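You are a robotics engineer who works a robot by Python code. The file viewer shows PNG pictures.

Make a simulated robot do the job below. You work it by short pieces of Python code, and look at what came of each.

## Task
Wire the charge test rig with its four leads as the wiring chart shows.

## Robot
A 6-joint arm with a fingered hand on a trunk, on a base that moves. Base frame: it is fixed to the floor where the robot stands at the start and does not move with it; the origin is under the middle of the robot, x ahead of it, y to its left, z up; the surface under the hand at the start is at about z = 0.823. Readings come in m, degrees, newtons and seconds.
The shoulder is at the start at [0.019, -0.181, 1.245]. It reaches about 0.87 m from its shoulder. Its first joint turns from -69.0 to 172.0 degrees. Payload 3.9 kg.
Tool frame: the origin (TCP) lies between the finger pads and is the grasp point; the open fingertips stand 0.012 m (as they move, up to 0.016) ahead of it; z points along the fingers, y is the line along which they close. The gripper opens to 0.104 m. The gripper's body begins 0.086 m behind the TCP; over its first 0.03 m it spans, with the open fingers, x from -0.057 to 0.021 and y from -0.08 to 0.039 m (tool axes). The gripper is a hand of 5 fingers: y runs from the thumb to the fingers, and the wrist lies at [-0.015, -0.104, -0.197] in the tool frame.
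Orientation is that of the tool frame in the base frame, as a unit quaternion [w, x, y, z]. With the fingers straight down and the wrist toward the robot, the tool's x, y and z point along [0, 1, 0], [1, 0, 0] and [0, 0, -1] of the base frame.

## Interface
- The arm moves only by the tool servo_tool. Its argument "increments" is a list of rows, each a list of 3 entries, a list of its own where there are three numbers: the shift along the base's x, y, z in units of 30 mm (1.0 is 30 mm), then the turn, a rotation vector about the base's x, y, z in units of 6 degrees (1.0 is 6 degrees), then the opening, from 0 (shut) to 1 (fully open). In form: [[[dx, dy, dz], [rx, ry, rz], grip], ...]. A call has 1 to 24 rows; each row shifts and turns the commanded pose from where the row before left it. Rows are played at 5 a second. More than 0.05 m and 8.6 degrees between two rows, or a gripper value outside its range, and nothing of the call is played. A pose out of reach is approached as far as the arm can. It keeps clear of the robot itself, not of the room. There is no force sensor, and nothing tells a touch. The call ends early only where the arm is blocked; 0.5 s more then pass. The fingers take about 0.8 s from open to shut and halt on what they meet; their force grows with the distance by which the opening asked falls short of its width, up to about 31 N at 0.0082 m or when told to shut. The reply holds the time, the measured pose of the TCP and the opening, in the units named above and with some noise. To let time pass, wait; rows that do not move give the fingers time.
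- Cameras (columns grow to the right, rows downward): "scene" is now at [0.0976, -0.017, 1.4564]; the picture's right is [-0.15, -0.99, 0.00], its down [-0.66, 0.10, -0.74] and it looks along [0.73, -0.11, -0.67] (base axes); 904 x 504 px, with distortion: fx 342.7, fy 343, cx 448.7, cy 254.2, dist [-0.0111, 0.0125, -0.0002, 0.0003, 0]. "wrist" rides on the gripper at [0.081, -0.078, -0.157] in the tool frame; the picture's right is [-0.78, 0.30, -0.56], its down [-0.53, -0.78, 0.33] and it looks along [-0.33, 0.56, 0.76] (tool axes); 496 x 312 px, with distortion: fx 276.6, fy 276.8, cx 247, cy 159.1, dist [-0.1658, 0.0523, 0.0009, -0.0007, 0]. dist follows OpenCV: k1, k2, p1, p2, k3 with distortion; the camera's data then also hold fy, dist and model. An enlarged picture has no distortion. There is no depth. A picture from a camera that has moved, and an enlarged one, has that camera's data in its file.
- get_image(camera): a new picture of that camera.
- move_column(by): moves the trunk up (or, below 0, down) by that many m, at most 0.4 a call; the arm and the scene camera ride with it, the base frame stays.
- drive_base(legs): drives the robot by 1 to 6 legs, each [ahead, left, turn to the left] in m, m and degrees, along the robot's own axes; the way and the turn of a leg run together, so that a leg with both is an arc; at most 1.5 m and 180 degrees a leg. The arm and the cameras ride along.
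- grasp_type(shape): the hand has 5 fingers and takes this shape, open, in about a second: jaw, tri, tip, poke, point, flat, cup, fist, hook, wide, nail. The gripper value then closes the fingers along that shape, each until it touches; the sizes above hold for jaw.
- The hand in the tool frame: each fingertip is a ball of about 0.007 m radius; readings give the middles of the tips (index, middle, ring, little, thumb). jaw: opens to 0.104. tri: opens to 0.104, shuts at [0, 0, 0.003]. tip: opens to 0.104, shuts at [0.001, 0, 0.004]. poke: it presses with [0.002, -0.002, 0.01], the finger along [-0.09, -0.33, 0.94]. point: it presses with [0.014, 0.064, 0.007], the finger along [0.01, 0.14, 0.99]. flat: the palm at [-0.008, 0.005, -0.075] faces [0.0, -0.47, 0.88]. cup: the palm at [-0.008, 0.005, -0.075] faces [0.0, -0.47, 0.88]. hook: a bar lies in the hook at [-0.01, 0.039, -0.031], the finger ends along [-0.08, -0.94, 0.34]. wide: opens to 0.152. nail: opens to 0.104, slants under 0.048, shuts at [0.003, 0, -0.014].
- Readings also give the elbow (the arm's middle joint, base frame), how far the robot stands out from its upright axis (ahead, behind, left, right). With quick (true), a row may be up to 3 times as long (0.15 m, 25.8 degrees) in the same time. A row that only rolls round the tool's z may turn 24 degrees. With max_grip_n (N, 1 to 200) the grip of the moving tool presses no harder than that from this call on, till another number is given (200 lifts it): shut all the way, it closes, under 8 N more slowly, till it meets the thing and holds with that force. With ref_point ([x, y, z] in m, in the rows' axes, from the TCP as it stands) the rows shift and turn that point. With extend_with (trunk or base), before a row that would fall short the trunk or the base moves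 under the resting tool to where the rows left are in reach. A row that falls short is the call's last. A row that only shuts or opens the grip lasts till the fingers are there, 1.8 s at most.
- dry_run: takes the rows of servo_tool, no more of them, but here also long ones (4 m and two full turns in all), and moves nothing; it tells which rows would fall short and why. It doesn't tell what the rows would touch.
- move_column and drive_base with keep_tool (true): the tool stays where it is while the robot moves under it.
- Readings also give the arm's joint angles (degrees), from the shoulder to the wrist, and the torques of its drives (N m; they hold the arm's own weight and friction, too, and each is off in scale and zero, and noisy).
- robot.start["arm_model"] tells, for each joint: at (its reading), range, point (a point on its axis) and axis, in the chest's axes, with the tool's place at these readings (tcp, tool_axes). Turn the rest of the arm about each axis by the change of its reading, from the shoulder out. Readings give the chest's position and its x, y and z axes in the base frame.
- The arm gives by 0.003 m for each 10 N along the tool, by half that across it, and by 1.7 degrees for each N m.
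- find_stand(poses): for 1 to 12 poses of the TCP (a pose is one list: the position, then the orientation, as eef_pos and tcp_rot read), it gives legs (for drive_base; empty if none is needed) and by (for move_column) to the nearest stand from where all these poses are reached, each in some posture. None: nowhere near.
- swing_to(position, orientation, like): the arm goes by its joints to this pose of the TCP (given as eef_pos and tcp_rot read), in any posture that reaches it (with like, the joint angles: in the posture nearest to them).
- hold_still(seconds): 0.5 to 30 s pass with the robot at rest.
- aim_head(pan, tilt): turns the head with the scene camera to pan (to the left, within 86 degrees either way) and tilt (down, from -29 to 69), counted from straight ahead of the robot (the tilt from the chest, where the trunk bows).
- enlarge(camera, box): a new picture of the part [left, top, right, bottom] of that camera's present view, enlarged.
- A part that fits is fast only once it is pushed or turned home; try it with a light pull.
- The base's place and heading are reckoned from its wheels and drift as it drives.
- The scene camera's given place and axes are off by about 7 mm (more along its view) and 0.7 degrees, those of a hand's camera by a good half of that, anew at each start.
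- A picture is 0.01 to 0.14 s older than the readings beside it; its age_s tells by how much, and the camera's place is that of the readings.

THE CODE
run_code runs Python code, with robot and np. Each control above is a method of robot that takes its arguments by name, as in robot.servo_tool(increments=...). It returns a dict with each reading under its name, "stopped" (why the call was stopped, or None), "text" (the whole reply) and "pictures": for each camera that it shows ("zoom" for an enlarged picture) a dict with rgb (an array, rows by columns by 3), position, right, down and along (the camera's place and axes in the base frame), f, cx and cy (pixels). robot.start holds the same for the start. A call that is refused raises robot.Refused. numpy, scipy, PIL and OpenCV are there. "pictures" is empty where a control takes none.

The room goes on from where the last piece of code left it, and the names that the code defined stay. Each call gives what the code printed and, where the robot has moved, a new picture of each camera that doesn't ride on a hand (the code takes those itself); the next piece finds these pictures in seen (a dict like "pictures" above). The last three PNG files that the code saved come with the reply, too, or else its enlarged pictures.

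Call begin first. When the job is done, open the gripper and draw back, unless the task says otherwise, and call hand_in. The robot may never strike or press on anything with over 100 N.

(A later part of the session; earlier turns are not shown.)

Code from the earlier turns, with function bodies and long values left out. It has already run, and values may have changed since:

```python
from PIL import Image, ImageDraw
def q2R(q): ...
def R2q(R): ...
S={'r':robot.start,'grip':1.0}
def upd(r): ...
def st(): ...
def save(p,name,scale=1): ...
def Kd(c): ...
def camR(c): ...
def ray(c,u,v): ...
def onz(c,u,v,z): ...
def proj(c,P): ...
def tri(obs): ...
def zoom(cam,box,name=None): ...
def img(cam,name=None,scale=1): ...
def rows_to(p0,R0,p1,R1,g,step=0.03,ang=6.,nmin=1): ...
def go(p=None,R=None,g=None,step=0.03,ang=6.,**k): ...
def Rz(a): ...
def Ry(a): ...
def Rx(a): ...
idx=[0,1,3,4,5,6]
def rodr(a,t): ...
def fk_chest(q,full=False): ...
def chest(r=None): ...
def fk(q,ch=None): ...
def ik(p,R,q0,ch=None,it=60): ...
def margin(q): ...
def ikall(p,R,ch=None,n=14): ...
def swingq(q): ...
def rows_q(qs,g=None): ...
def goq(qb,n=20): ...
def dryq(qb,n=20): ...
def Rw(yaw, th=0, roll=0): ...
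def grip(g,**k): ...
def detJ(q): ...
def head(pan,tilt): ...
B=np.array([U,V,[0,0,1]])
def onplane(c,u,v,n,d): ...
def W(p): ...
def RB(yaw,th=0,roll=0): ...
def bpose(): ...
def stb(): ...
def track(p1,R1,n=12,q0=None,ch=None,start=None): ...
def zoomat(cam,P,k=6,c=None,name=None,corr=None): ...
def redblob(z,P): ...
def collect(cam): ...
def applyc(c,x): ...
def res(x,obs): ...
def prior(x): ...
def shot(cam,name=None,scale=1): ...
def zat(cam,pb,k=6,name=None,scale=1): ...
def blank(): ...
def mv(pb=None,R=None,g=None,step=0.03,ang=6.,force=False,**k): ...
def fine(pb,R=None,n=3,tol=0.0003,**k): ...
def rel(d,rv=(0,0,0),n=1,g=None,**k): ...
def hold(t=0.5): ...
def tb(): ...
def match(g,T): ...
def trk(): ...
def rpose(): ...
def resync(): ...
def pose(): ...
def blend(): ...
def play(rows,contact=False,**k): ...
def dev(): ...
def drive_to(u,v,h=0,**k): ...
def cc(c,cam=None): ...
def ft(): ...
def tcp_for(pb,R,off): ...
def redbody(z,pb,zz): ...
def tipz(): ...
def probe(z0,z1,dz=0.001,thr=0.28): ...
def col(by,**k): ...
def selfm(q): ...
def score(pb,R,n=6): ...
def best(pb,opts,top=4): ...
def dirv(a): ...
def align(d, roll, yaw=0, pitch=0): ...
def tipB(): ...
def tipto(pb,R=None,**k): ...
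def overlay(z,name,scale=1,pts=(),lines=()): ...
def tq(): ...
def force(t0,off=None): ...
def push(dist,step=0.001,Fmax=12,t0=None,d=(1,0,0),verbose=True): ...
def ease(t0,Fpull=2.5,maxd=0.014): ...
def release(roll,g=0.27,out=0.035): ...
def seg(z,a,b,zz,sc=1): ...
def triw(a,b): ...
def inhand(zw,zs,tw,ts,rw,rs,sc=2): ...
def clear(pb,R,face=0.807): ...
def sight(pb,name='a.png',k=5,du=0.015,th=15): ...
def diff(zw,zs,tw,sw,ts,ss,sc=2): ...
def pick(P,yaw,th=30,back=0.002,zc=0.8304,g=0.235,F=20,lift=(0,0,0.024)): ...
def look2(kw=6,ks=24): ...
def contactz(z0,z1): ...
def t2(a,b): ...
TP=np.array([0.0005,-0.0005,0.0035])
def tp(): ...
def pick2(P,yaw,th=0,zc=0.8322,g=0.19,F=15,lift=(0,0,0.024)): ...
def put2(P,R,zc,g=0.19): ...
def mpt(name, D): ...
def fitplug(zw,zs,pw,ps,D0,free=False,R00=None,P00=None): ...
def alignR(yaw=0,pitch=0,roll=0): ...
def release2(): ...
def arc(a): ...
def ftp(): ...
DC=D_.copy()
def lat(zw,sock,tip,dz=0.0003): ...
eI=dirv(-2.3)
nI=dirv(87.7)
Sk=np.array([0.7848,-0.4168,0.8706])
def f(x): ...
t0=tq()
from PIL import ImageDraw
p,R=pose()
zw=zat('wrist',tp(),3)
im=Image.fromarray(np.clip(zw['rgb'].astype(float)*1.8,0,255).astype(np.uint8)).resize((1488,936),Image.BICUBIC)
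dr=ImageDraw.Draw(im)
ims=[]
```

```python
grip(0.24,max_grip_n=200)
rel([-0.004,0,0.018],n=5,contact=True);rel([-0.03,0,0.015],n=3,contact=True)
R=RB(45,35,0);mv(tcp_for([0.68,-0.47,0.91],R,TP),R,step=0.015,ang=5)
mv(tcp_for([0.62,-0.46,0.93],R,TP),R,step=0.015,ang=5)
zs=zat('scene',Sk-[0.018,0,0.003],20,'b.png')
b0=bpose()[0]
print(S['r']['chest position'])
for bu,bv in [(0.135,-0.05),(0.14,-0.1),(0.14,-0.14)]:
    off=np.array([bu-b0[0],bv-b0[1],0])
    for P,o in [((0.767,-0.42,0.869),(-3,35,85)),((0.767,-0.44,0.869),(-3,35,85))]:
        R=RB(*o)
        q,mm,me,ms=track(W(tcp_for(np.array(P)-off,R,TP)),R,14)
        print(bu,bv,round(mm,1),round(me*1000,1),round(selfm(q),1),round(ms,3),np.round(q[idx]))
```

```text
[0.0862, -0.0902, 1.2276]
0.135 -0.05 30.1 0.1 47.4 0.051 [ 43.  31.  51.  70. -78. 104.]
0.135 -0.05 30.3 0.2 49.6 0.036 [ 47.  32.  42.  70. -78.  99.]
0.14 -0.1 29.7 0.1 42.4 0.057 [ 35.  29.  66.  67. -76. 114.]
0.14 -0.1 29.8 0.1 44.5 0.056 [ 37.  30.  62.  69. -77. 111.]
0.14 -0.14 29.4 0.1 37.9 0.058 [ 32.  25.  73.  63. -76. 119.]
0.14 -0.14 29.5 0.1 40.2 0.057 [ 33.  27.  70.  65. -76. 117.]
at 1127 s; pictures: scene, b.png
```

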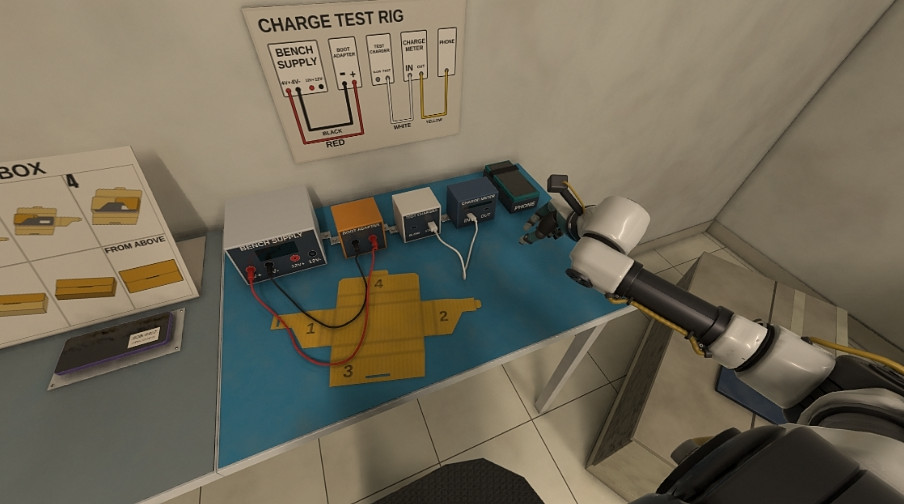

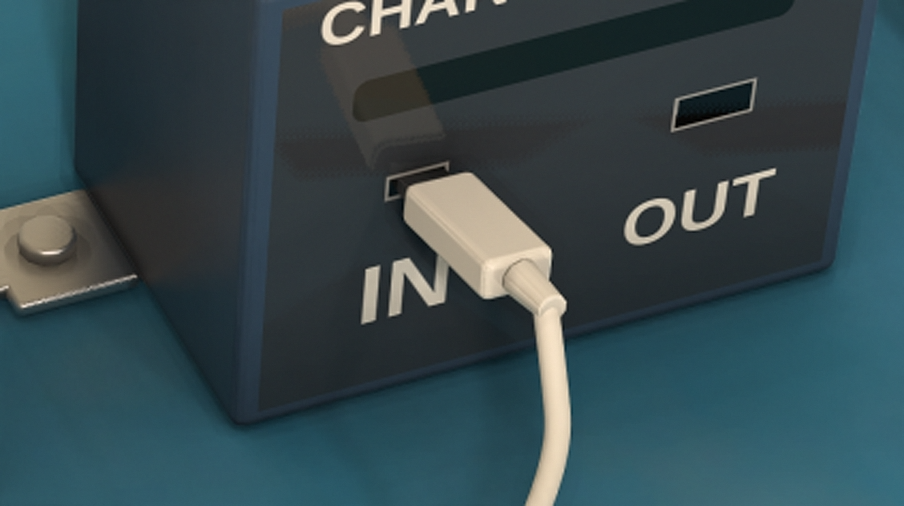

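```python
drive_to(0.14,-0.13,0);col(-0.04);head(-22,42)
grip(0.15,max_grip_n=200)
R=RB(20,35,45);mv(tcp_for([0.66,-0.48,0.90],R,TP),R,step=0.02,ang=6)
R=RB(0,35,78);mv(tcp_for([0.70,-0.47,0.89],R,TP),R,step=0.02,ang=6)
print(clear(tcp_for([0.76,-0.455,0.874],R,TP),R,0.785))
mv(tcp_for([0.752,-0.458,0.878],R,TP),R,step=0.01);hold();stb()
zw=zat('wrist',Sk-[0.018,0.012,0.0],4,'a.png',2);zs=zat('scene',Sk-[0.018,0.012,0.003],16,'b.png')
```

```text
t 1129.0 tcpB [ 0.6187 -0.4621  0.9326] w 0.0258 J [-10.7  62.2 116.8  28.3 -49.7  92.1] baseB [ 0.1403 -0.1258] 0.0 chestz 1.2282
t 1130.2 tcpB [ 0.6304 -0.5406  0.8924] w 0.0258 J [-15.2  69.5 117.8  25.9 -44.5 101.3] baseB [ 0.1404 -0.1256] 0.0 chestz 1.1867
(0.0075, 0.025)
t 1139.2 tcpB [ 0.7498 -0.4609  0.8779] w 0.0166 J [ 32.3  34.2  82.2  65.6 -83.1 121.5] baseB [ 0.1403 -0.1257] 0.0 chestz 1.1877
at 1139 s; pictures: scene, a.png, b.png
```

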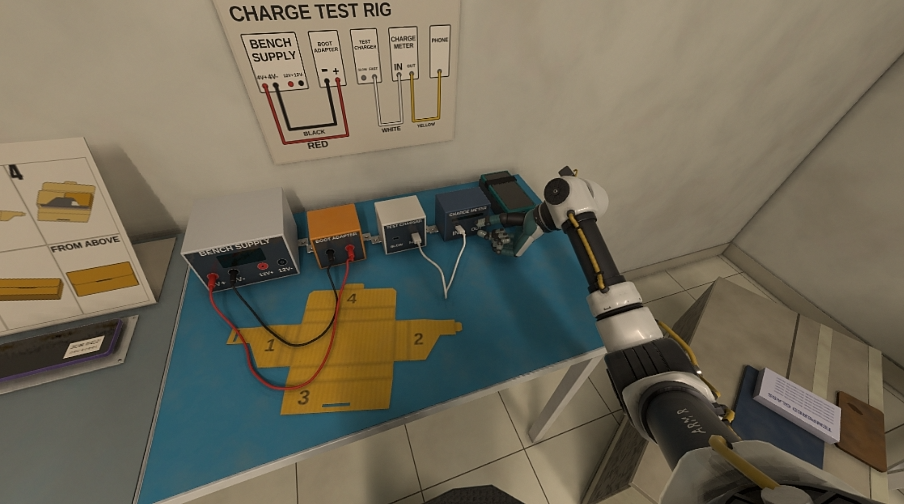

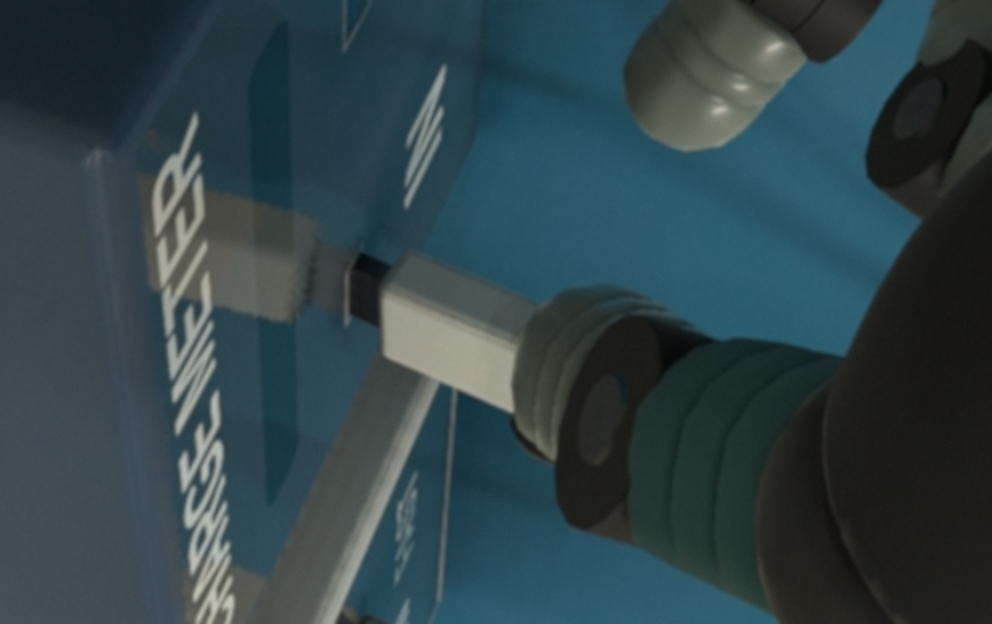

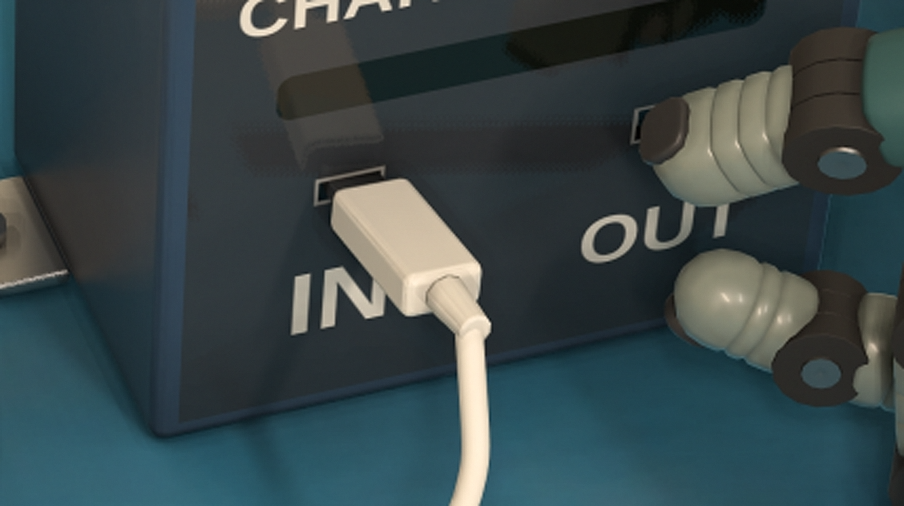

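```python
P,e_=triw((zw,353/2,283/2),(zs,349.5,186.5));Ss=B@P;print('sock',Ss,e_)
P,e_=triw((zw,683/2,88/2),(zs,717,293));Ib=B@P;p,R=pose();print('index',Ib,e_,'reported',B@(p+R@np.array(ft()[1])),ft(), 'tool',R.T@(P-p))
pw={'fRT':(382,287),'fLT':(384,357),'fRB':(408,248)}
ps={'fRT':(407,175),'fLT':(332,189),'rRT':(483,261),'rLT':(402,276),'rLB':(400,319),'fLB':(329,229),'rRB':(481,302)}
a_,b_,_=fitplug(zw,zs,pw,ps,DC,False,np.eye(3),Ss+[0.0025,0,0])
Tp=B@(p+R@a_);Rp=B@R@b_
print('tip-sock',(Tp-Ss)*1000,'pinch-sock',(Tp-0.0235*Rp[:,0]-Ss)*1000)
```

```text
sock [ 0.7848 -0.42    0.8687] [-0.0002 -0.     -0.0001]
index [ 0.7516 -0.4636  0.8645] [-0.0009 -0.0004 -0.0007] reported [ 0.7521 -0.4613  0.8624] (0.0166, [0.0002, 0.0153, 0.0036], [0.0003, -0.0157, 0.0031]) tool [0.0013 0.0137 0.0011]
tip [ 0.7855 -0.4206  0.8686] yaw,pitch(+down),roll [1.9 9.5 3.8] skew -0.3 dims [ 6.4  8.5  2.3  1.6 25.4 11.   6.7] rms 0.45 max 0.87
tip-sock [ 0.7447 -0.5545 -0.1066] pinch-sock [-22.42    -1.3078   3.7763]
at 1139 s; pictures: none, as the robot has not moved
```

```python
TPc=TP+np.array([0.0007,-0.001,-0.0015])
G=Ss+[-0.0205,-0.0013,0.0035]
R=RB(0,35,84)
mv(tcp_for(G+[-0.003,-0.028,0.003],R,TPc),R,step=0.006,ang=3)
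mv(tcp_for(G+[0,-0.014,0.0014],R,TPc),R,step=0.004);hold()
a=zat('wrist',G,6);b=zat('scene',G,24)
save(a,'a.png',2);save(b,'b.png')
```

```text
at 1142 s; pictures: scene, a.png, b.png
```

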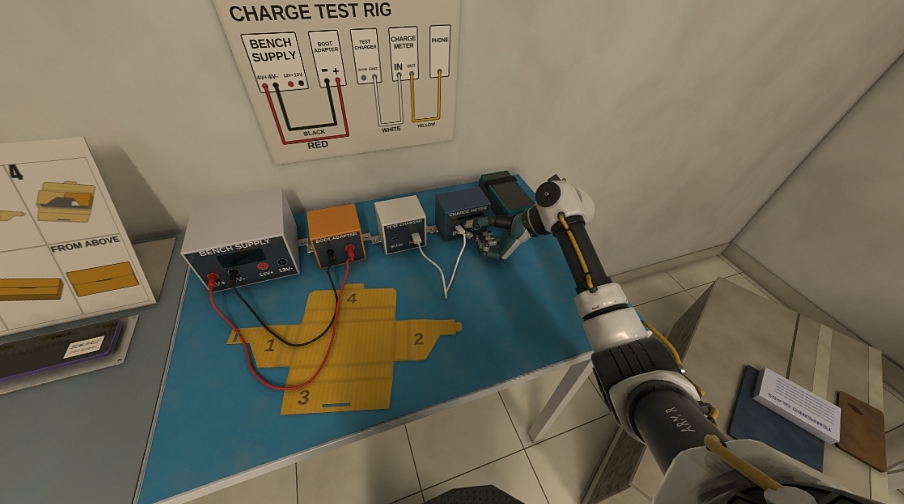

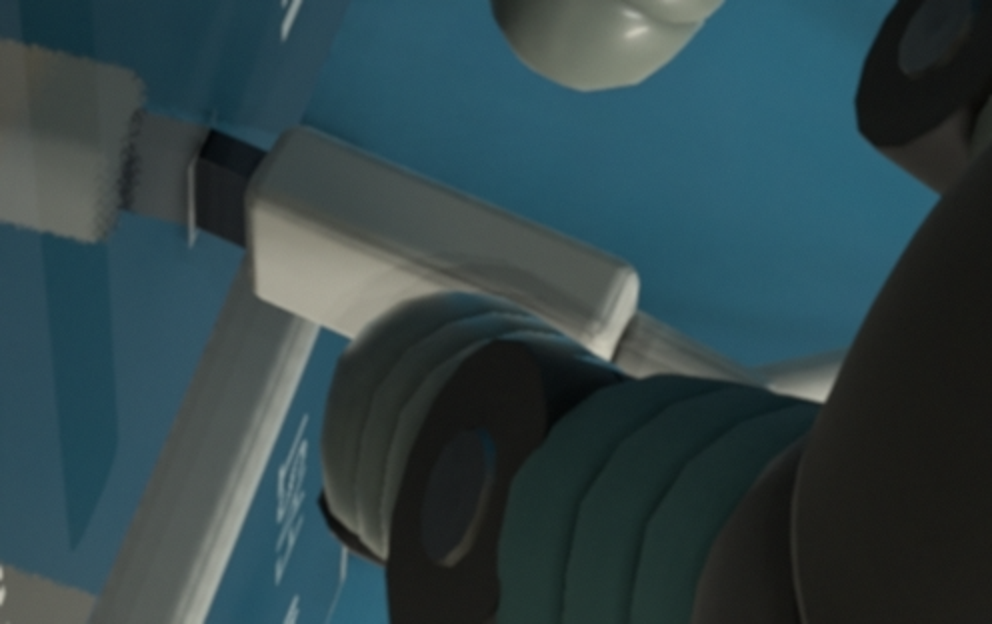

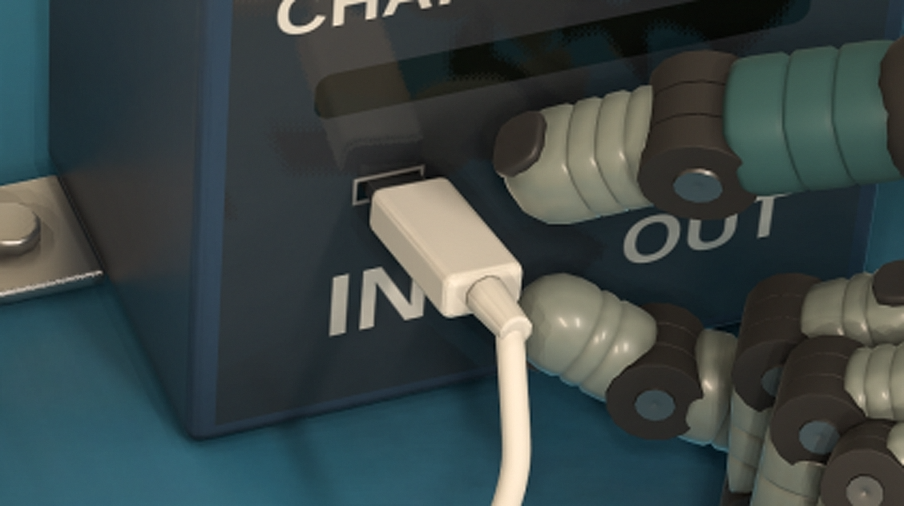

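```python
mv(tcp_for(G,R,TPc),R,step=0.003);hold()
a=zat('wrist',G,6);b=zat('scene',G,24)
save(a,'a.png',2);save(b,'b.png')
```

```text
at 1144 s; pictures: scene, a.png, b.png
```

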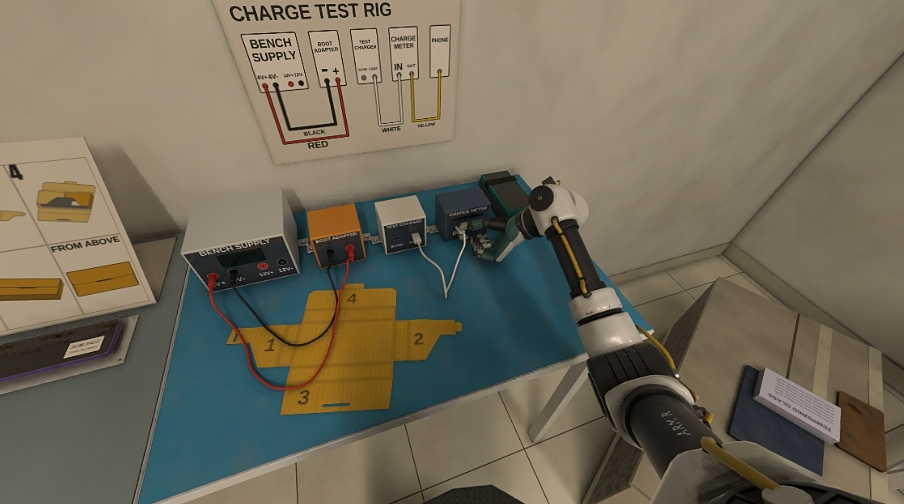

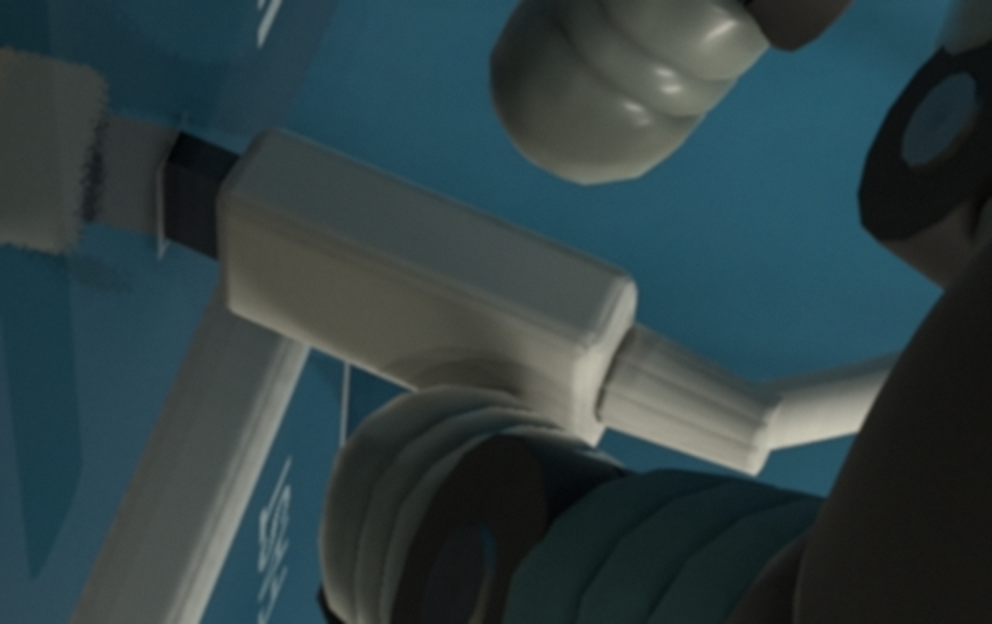

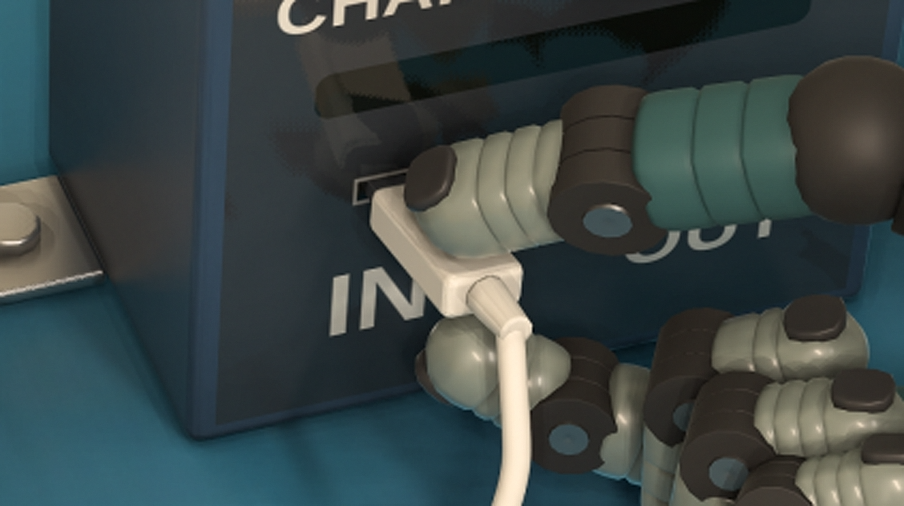

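```python
t0=tq()
grip(0,max_grip_n=4);hold();print(ft(),np.round(force(t0),1))
a=zat('wrist',G+[0.005,0,0],6);a2=zat('scene',G+[0.005,0,0],24)
rel([0.0005,0.0006,-0.002],n=2,contact=True);print(np.round(force(t0),1))
grip(0,max_grip_n=25);hold();print(ft(),np.round(force(t0),1))
b=zat('wrist',G+[0.005,0,0],6);b2=zat('scene',G+[0.005,0,0],24)
save(np.hstack([a['rgb'],b['rgb']]),'a.png',1.8);save(np.hstack([a2['rgb'],b2['rgb']]),'b.png')
```

```text
(0.0016, [0.0012, 0.0085, 0.0033], [-0.0001, -0.0093, 0.003]) [ 1.5  0.7 -0.9]
[ 2.6  0.9 -0.9]
(0.0014, [0.001, 0.0079, 0.0045], [-0.0001, -0.0066, 0.002]) [1.1 0.4 0.3]
at 1148 s; pictures: scene, a.png, b.png
```

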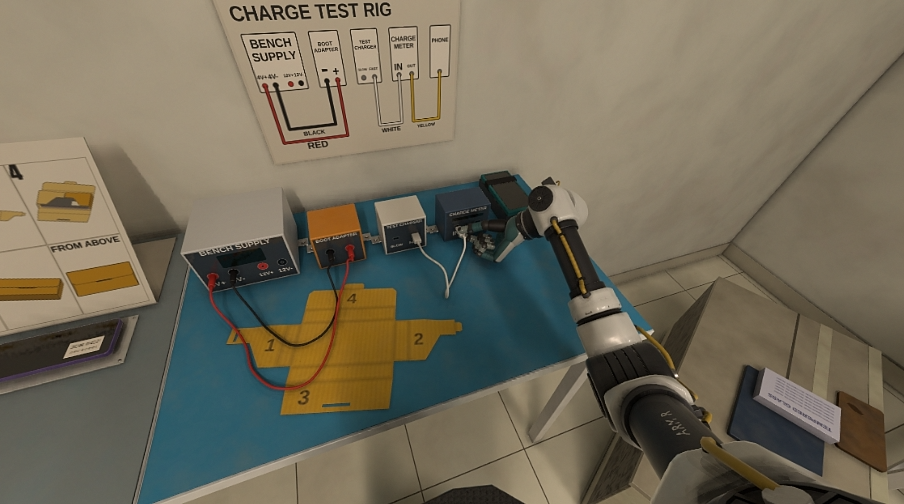

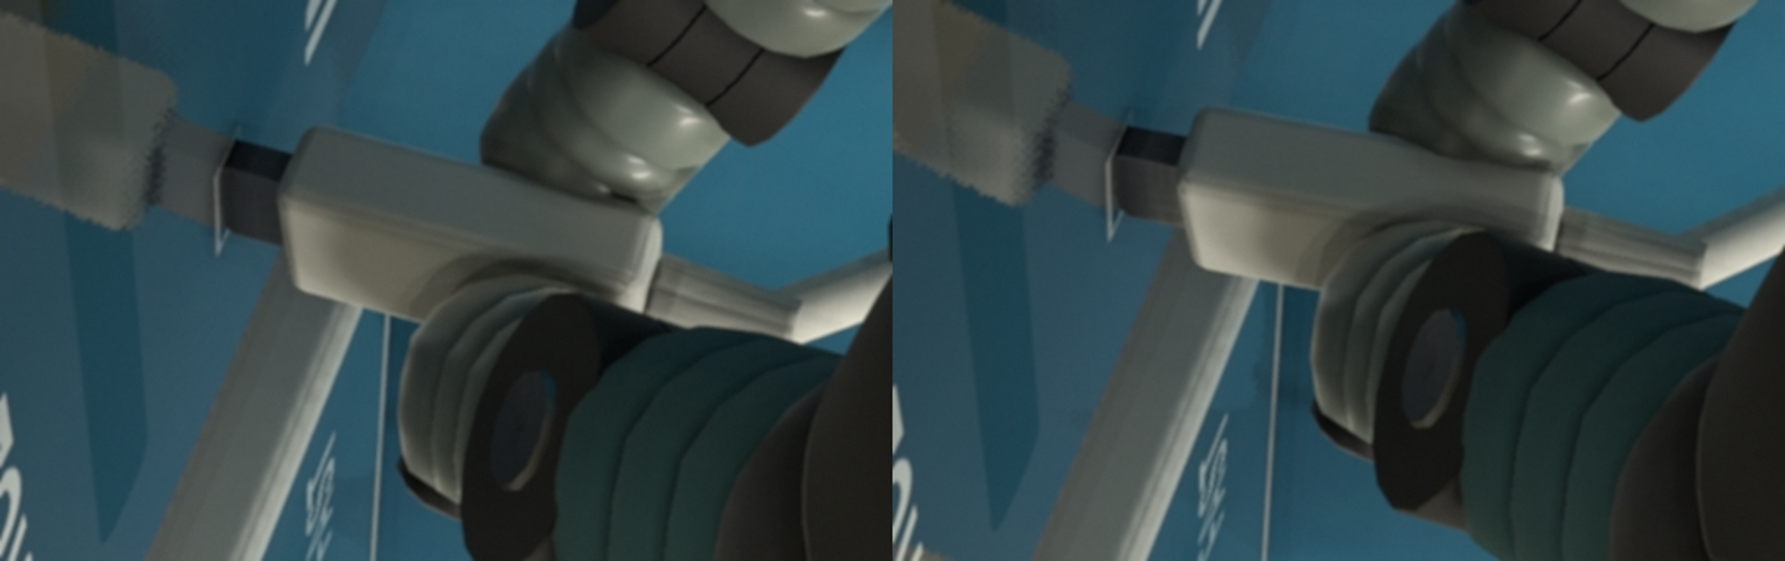

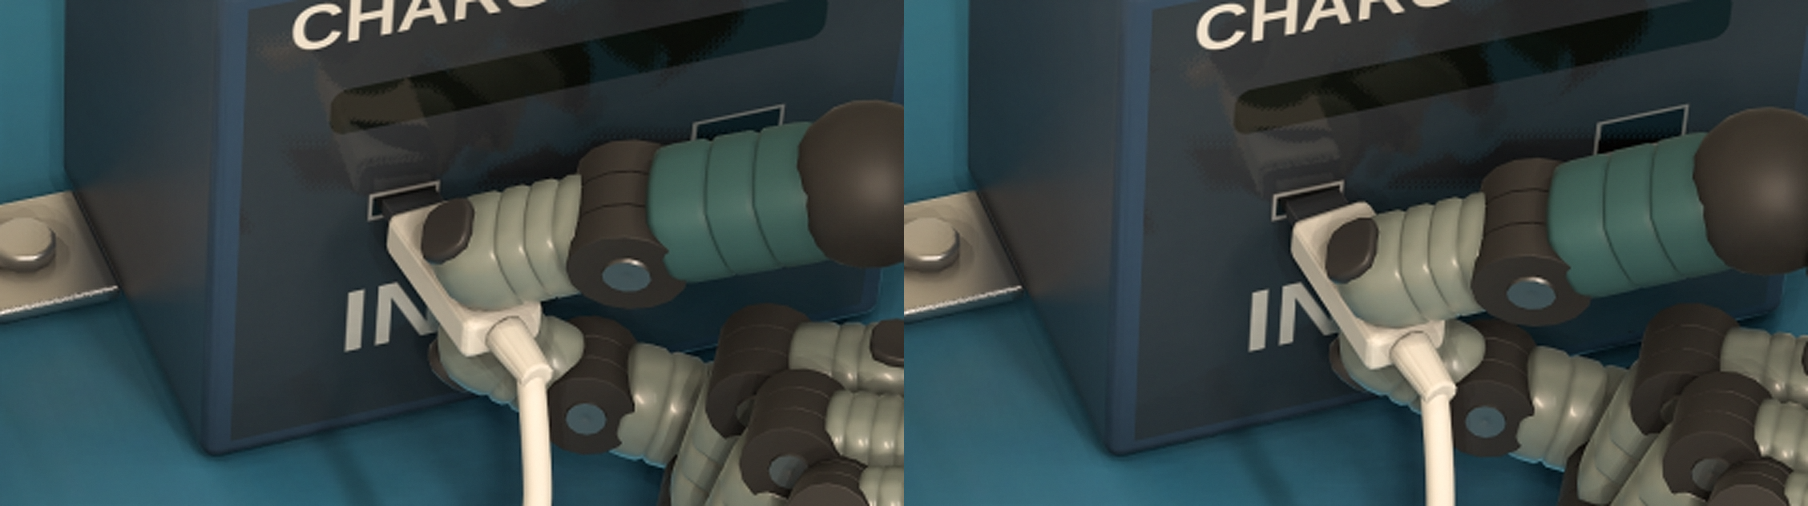

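```python
P=B@(pose()[0]+pose()[1]@TPc);print(P)
R=RB(-2,35,90);mv(tcp_for(P+[0.0005,0,0.002],R,TPc),R,ang=2,contact=True);print(np.round(force(t0),1),dev())
a=zat('wrist',G+[0.005,0,0],6);a2=zat('scene',G+[0.005,0,0],24)
TIP=TPc+R.T@W([0.022,0,0]);SOCK=tipB()-0.0015*eI
push(0.003,0.001,10,t0=t0,d=eI+0.1*nI+np.array([0,0,0.1]))
b=zat('wrist',G+[0.005,0,0],6);b2=zat('scene',G+[0.005,0,0],24)
save(np.hstack([a['rgb'],b['rgb']]),'a.png',1.8);save(np.hstack([a2['rgb'],b2['rgb']]),'b.png');print(ft())
```

```text
[ 0.7645 -0.4208  0.87  ]
[2.4 0.4 2.6] [-1.6 -0.3 -1.3]
[ 2.5 -0.   0.1] [-2.5 -0.8 -1.7] [5.2 0.6 1. ]
[3.5 0.1 0.2] [-3.4 -1.3 -2.7] [8.1 0.8 1.3]
[4.5 0.1 0.3] [-4.1 -1.5 -2.9] [8.5 0.9 1.8]
(0.0014, [0.001, 0.0079, 0.0045], [-0.0001, -0.0066, 0.002])
at 1151 s; pictures: scene, a.png, b.png
```

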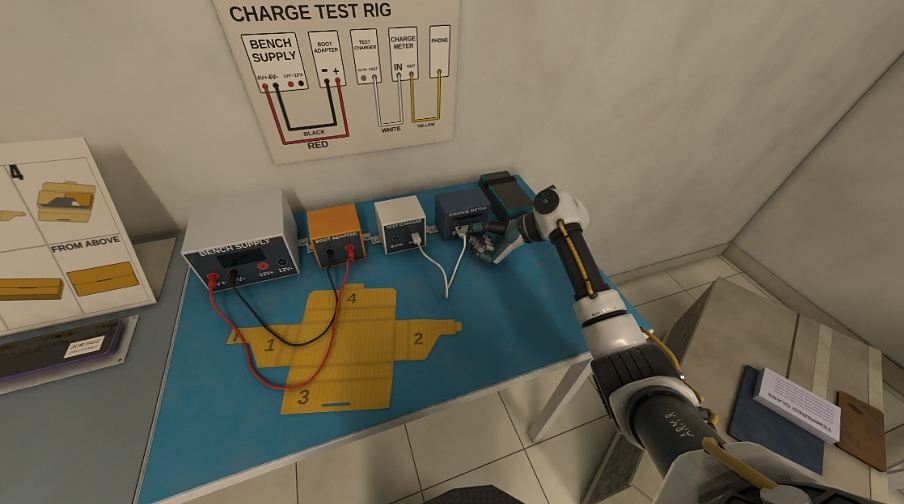

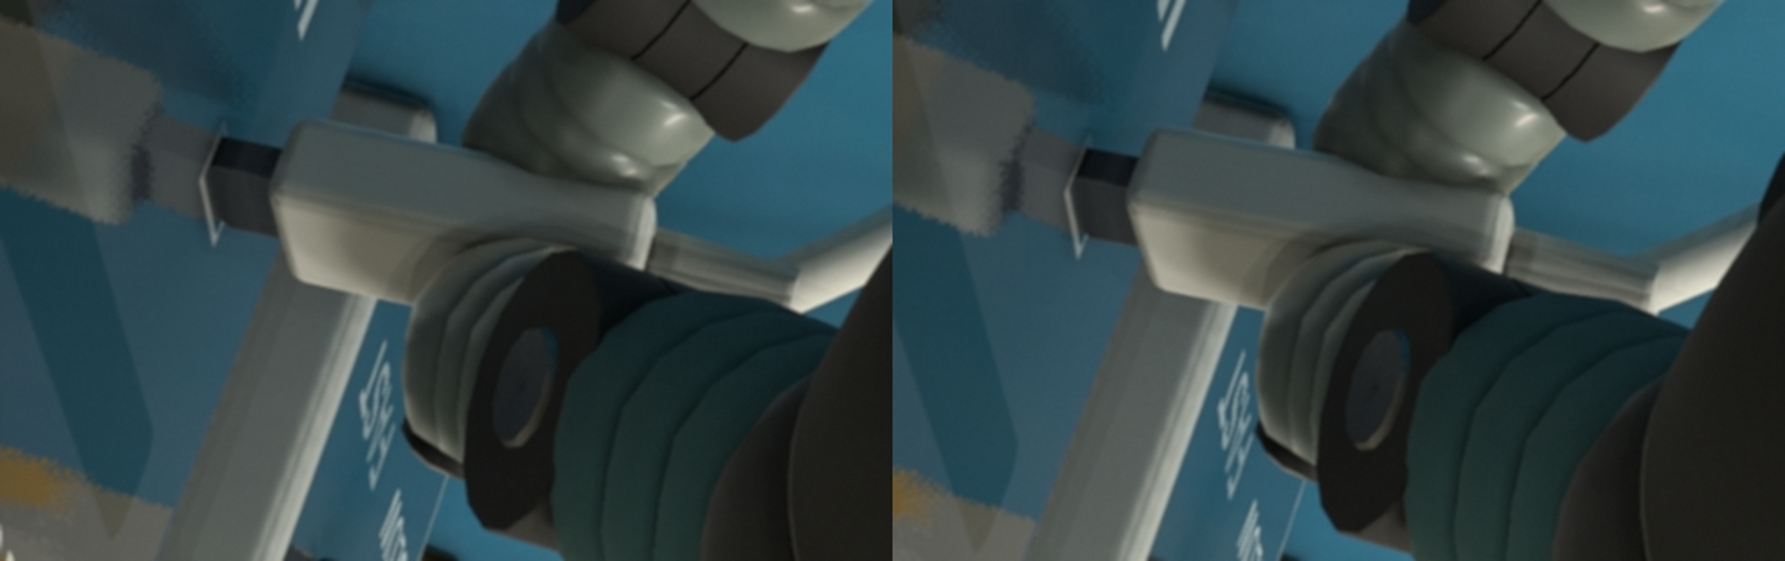

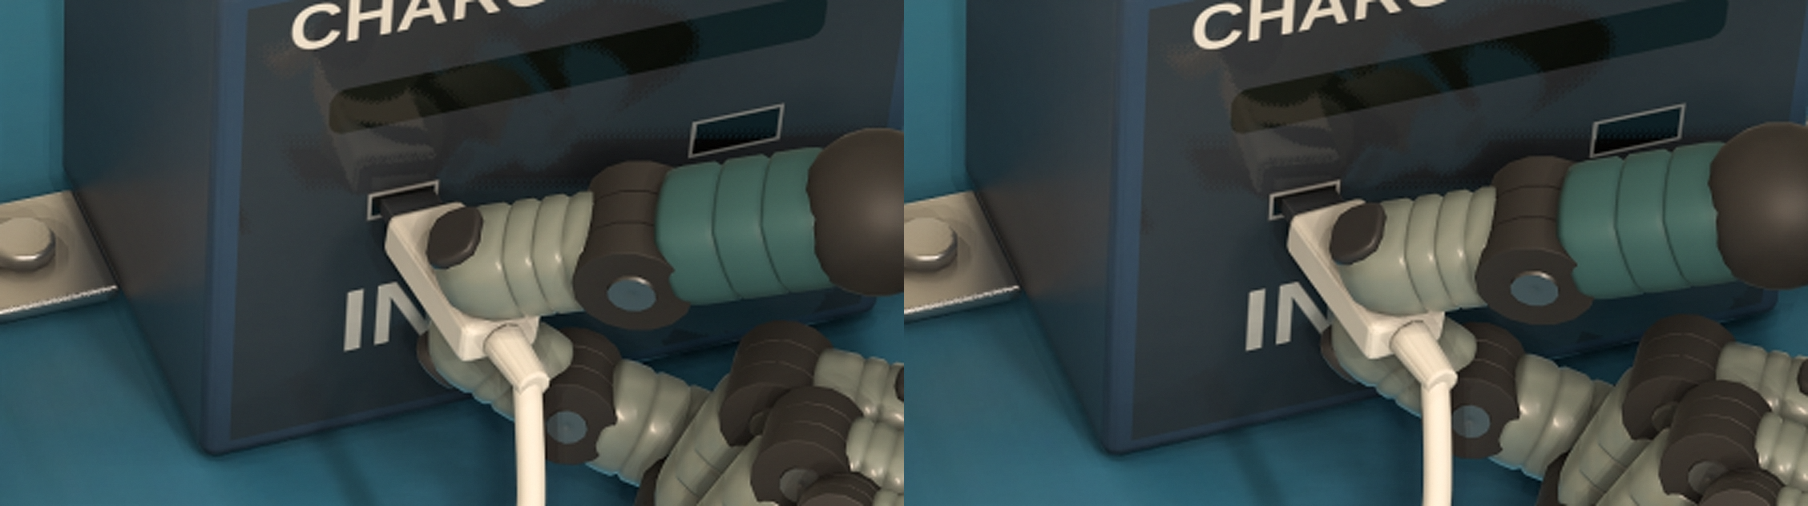

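```python
k=2/1.8
pw={'fRT':(235*k,197*k),'fLT':(260*k,291*k),'fRB':(264*k,126*k),'rRB':(624*k,196*k)}
ps={'fLT':(384,220),'fLB':(383,250),'rLT':(463,329),'rLB':(460,361)}
a_,b_,_=fitplug(b,b2,pw,ps,DC,False,np.eye(3),Ss+[0.0025,0,0]);print(Ss)
```

```text
tip [ 0.7898 -0.4197  0.8703] yaw,pitch(+down),roll [ 4.7 -1.   3.3] skew 4.3 dims [ 6.4  8.5  2.3  1.6 25.3 10.8  6.7] rms 0.33 max 0.57
[ 0.7848 -0.42    0.8687]
at 1151 s; pictures: none, as the robot has not moved
```

```python
P=B@(pose()[0]+pose()[1]@TPc)
R=RB(-5,35,90);mv(tcp_for(P+[-0.001,0.0022,0.001],R,TPc),R,ang=1.5,contact=True);print(np.round(force(t0),1),dev())
a=zat('wrist',G+[0.005,0,0],6);a2=zat('scene',G+[0.005,0,0],24)
grip(0,max_grip_n=31)
push(0.004,0.001,14,t0=t0,d=eI+0.15*nI+np.array([0,0,0.2]))
b=zat('wrist',G+[0.005,0,0],6);b2=zat('scene',G+[0.005,0,0],24)
save(np.hstack([a['rgb'],b['rgb']]),'a.png',1.8);save(np.hstack([a2['rgb'],b2['rgb']]),'b.png');print(ft())
```

```text
[8.6 0.2 2.2] [-2.7 -0.2 -2. ]
[4.5 1.3 1.5] [-3.5 -0.5 -2.3] [9.2 0.5 1.5]
[5.5 1.4 1.7] [-4.3 -0.2 -2.3] [9.2 0.4 2.2]
[6.5 1.5 1.9] [-4.5 -2.9 -2.5] [11.3  0.2  2.9]
[7.5 1.6 2.1] [-5.2 -2.6 -1.4] [13.6  0.8  2.7]
(0.0019, [0.0007, 0.0081, 0.0032], [-0.0001, -0.0066, 0.002])
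at 1154 s; pictures: scene, a.png, b.png
```

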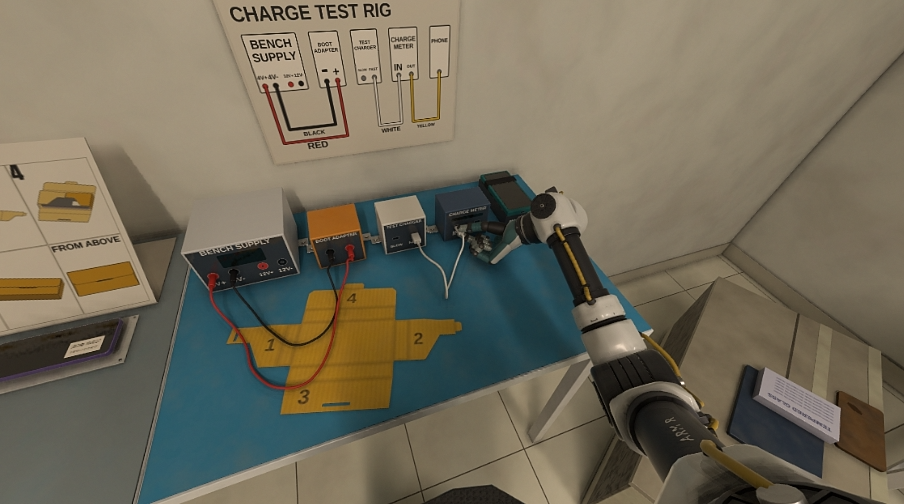

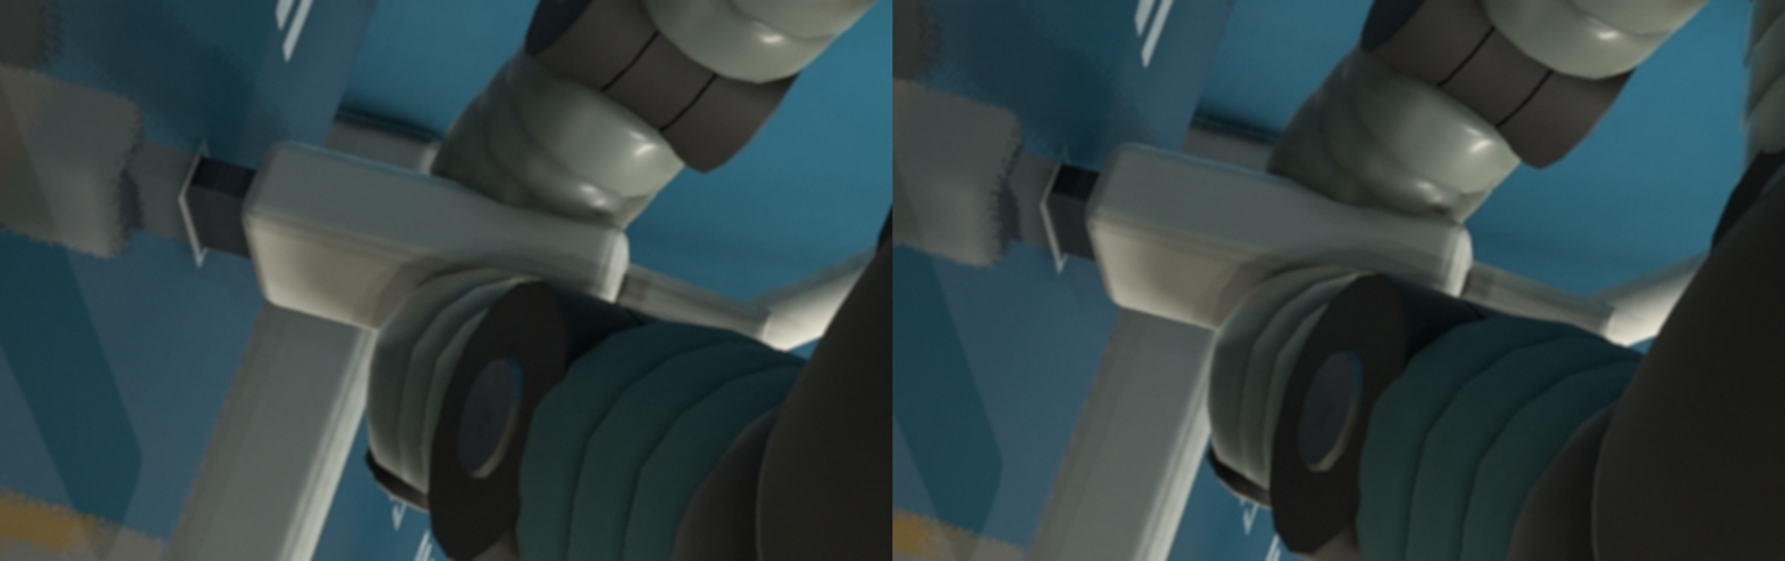

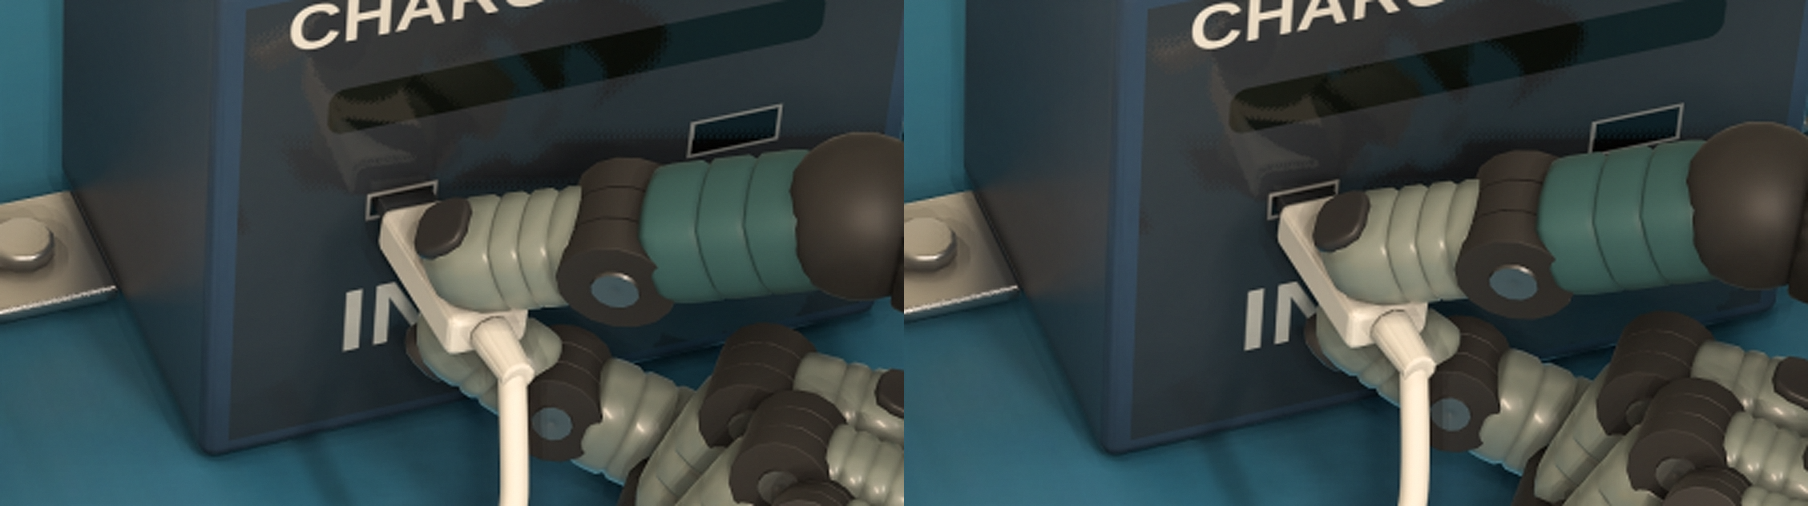

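```python
push(0.003,0.001,20,t0=t0,d=eI+0.35*nI+np.array([0,0,0.2]))
a=zat('wrist',G+[0.005,0,0],6);a2=zat('scene',G+[0.005,0,0],24)
if force(t0)[0]<19: push(0.003,0.001,20,t0=t0,d=eI+0.2*nI+np.array([0,0,0.2]))
b=zat('wrist',G+[0.005,0,0],6);b2=zat('scene',G+[0.005,0,0],24)
save(np.hstack([a['rgb'],b['rgb']]),'a.png',1.8);save(np.hstack([a2['rgb'],b2['rgb']]),'b.png');print(ft())
```

```text
[8.5 1.9 2.3] [-6.  -2.1 -2.5] [15.4  0.5  3. ]
[9.5 2.2 2.5] [-6.9 -2.5 -2.8] [15.8  1.   3.2]
[10.5  2.5  2.7] [-3.9 -2.9 -3. ] [13.6  0.7  3.6]
[11.5  2.7  2.9] [-4.8 -2.8 -3. ] [15.9  1.2  3.3]
[12.6  2.9  3.1] [-5.9 -3.7 -3.6] [18.   0.8  3.2]
[13.6  3.   3.3] [-6.9 -3.8 -3.7] [17.6  0.6  3.6]
(0.0019, [0.0007, 0.0081, 0.0032], [-0.0009, -0.0061, 0.0022])
at 1157 s; pictures: scene, a.png, b.png
```

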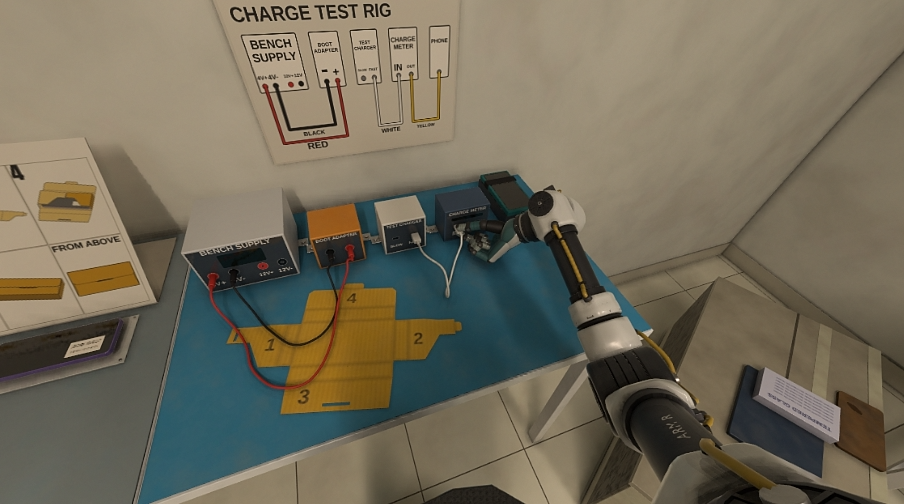

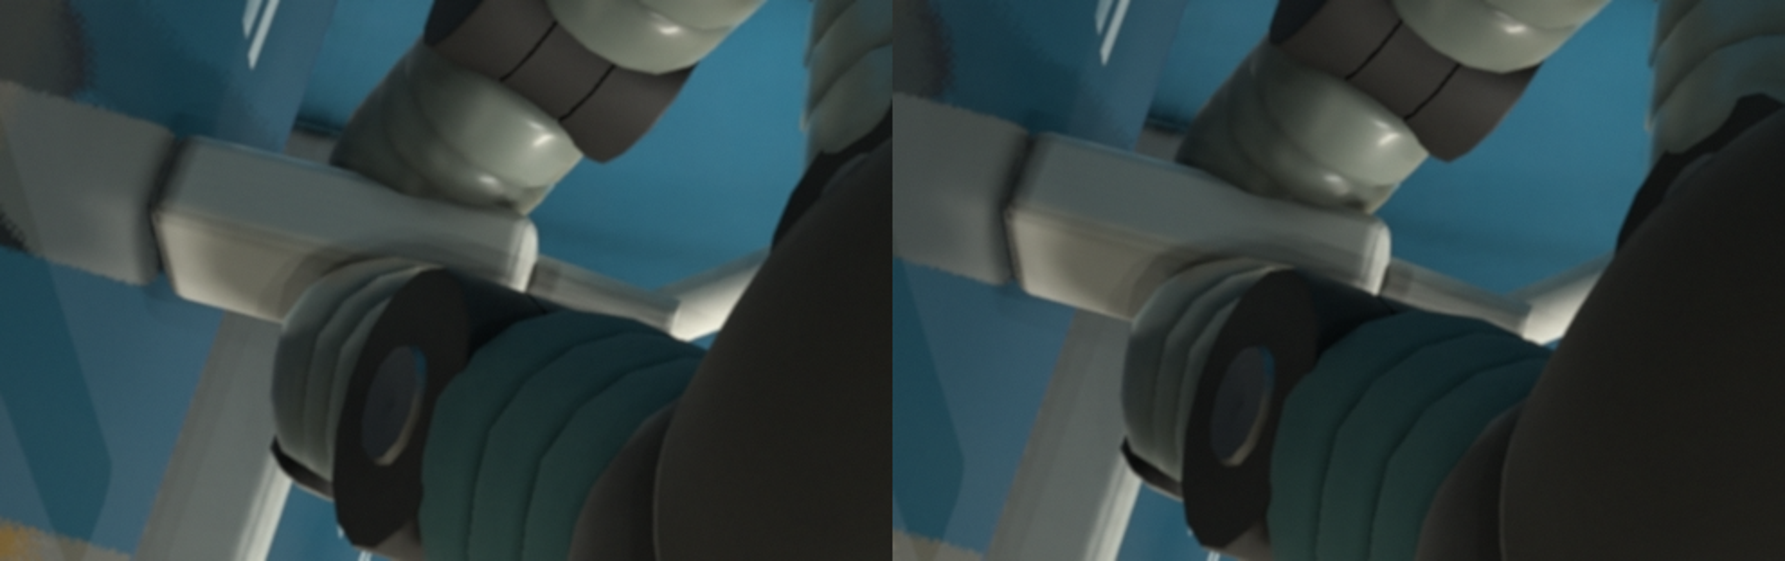

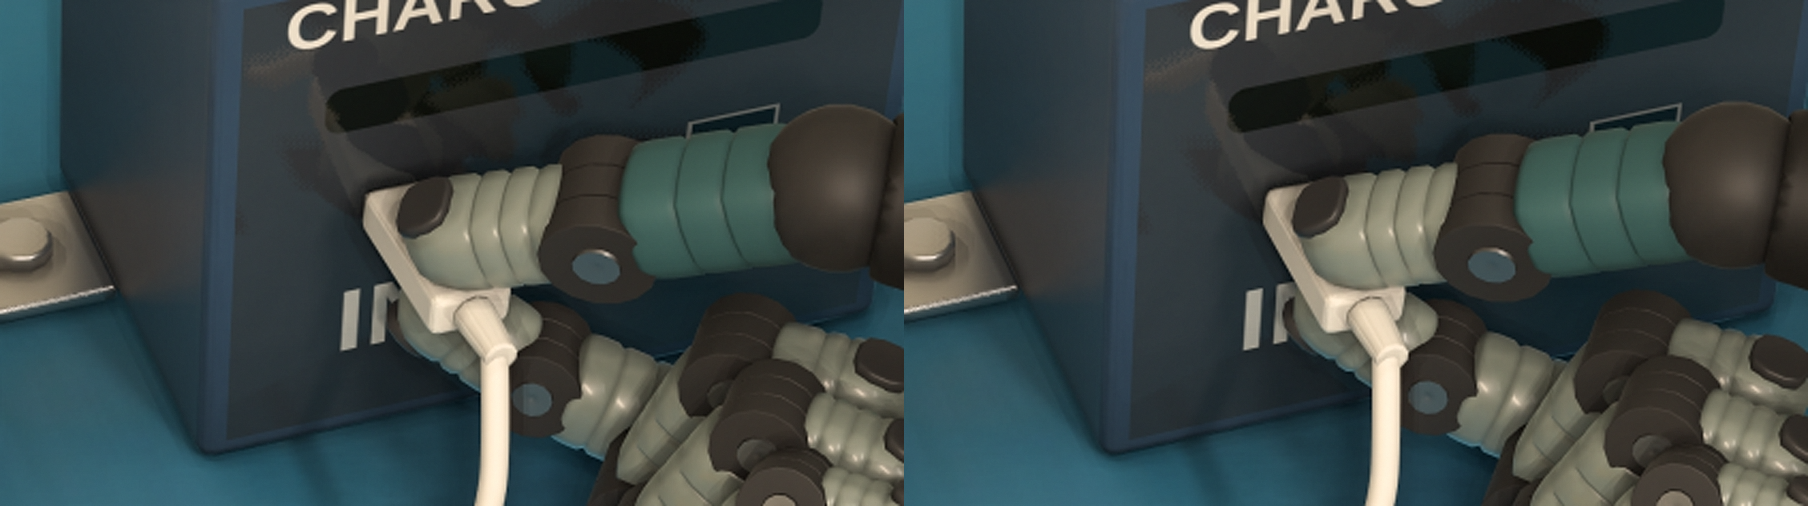

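```python
rel([-0.0065,-0.003,-0.003],n=4,contact=True);print(np.round(force(t0),1),dev())
release2()
rel([-0.04,-0.01,0.02],n=3)
zs=zat('scene',Ss-[0.018,0.0,0.003],16,'b.png');zw=zat('wrist',Ss-[0.012,0,0],5,'a.png',2)
```

```text
[ 6.1 -1.7  0.5] [-0.3  0.3 -1.4]
(0.0141, [0.0009, 0.0136, 0.0037], [-0.0003, -0.0148, 0.0036]) [-0.1 -1.1 -0.9]
[-0.8 -0.9  0.5]
at 1164 s; pictures: scene, b.png, a.png
```

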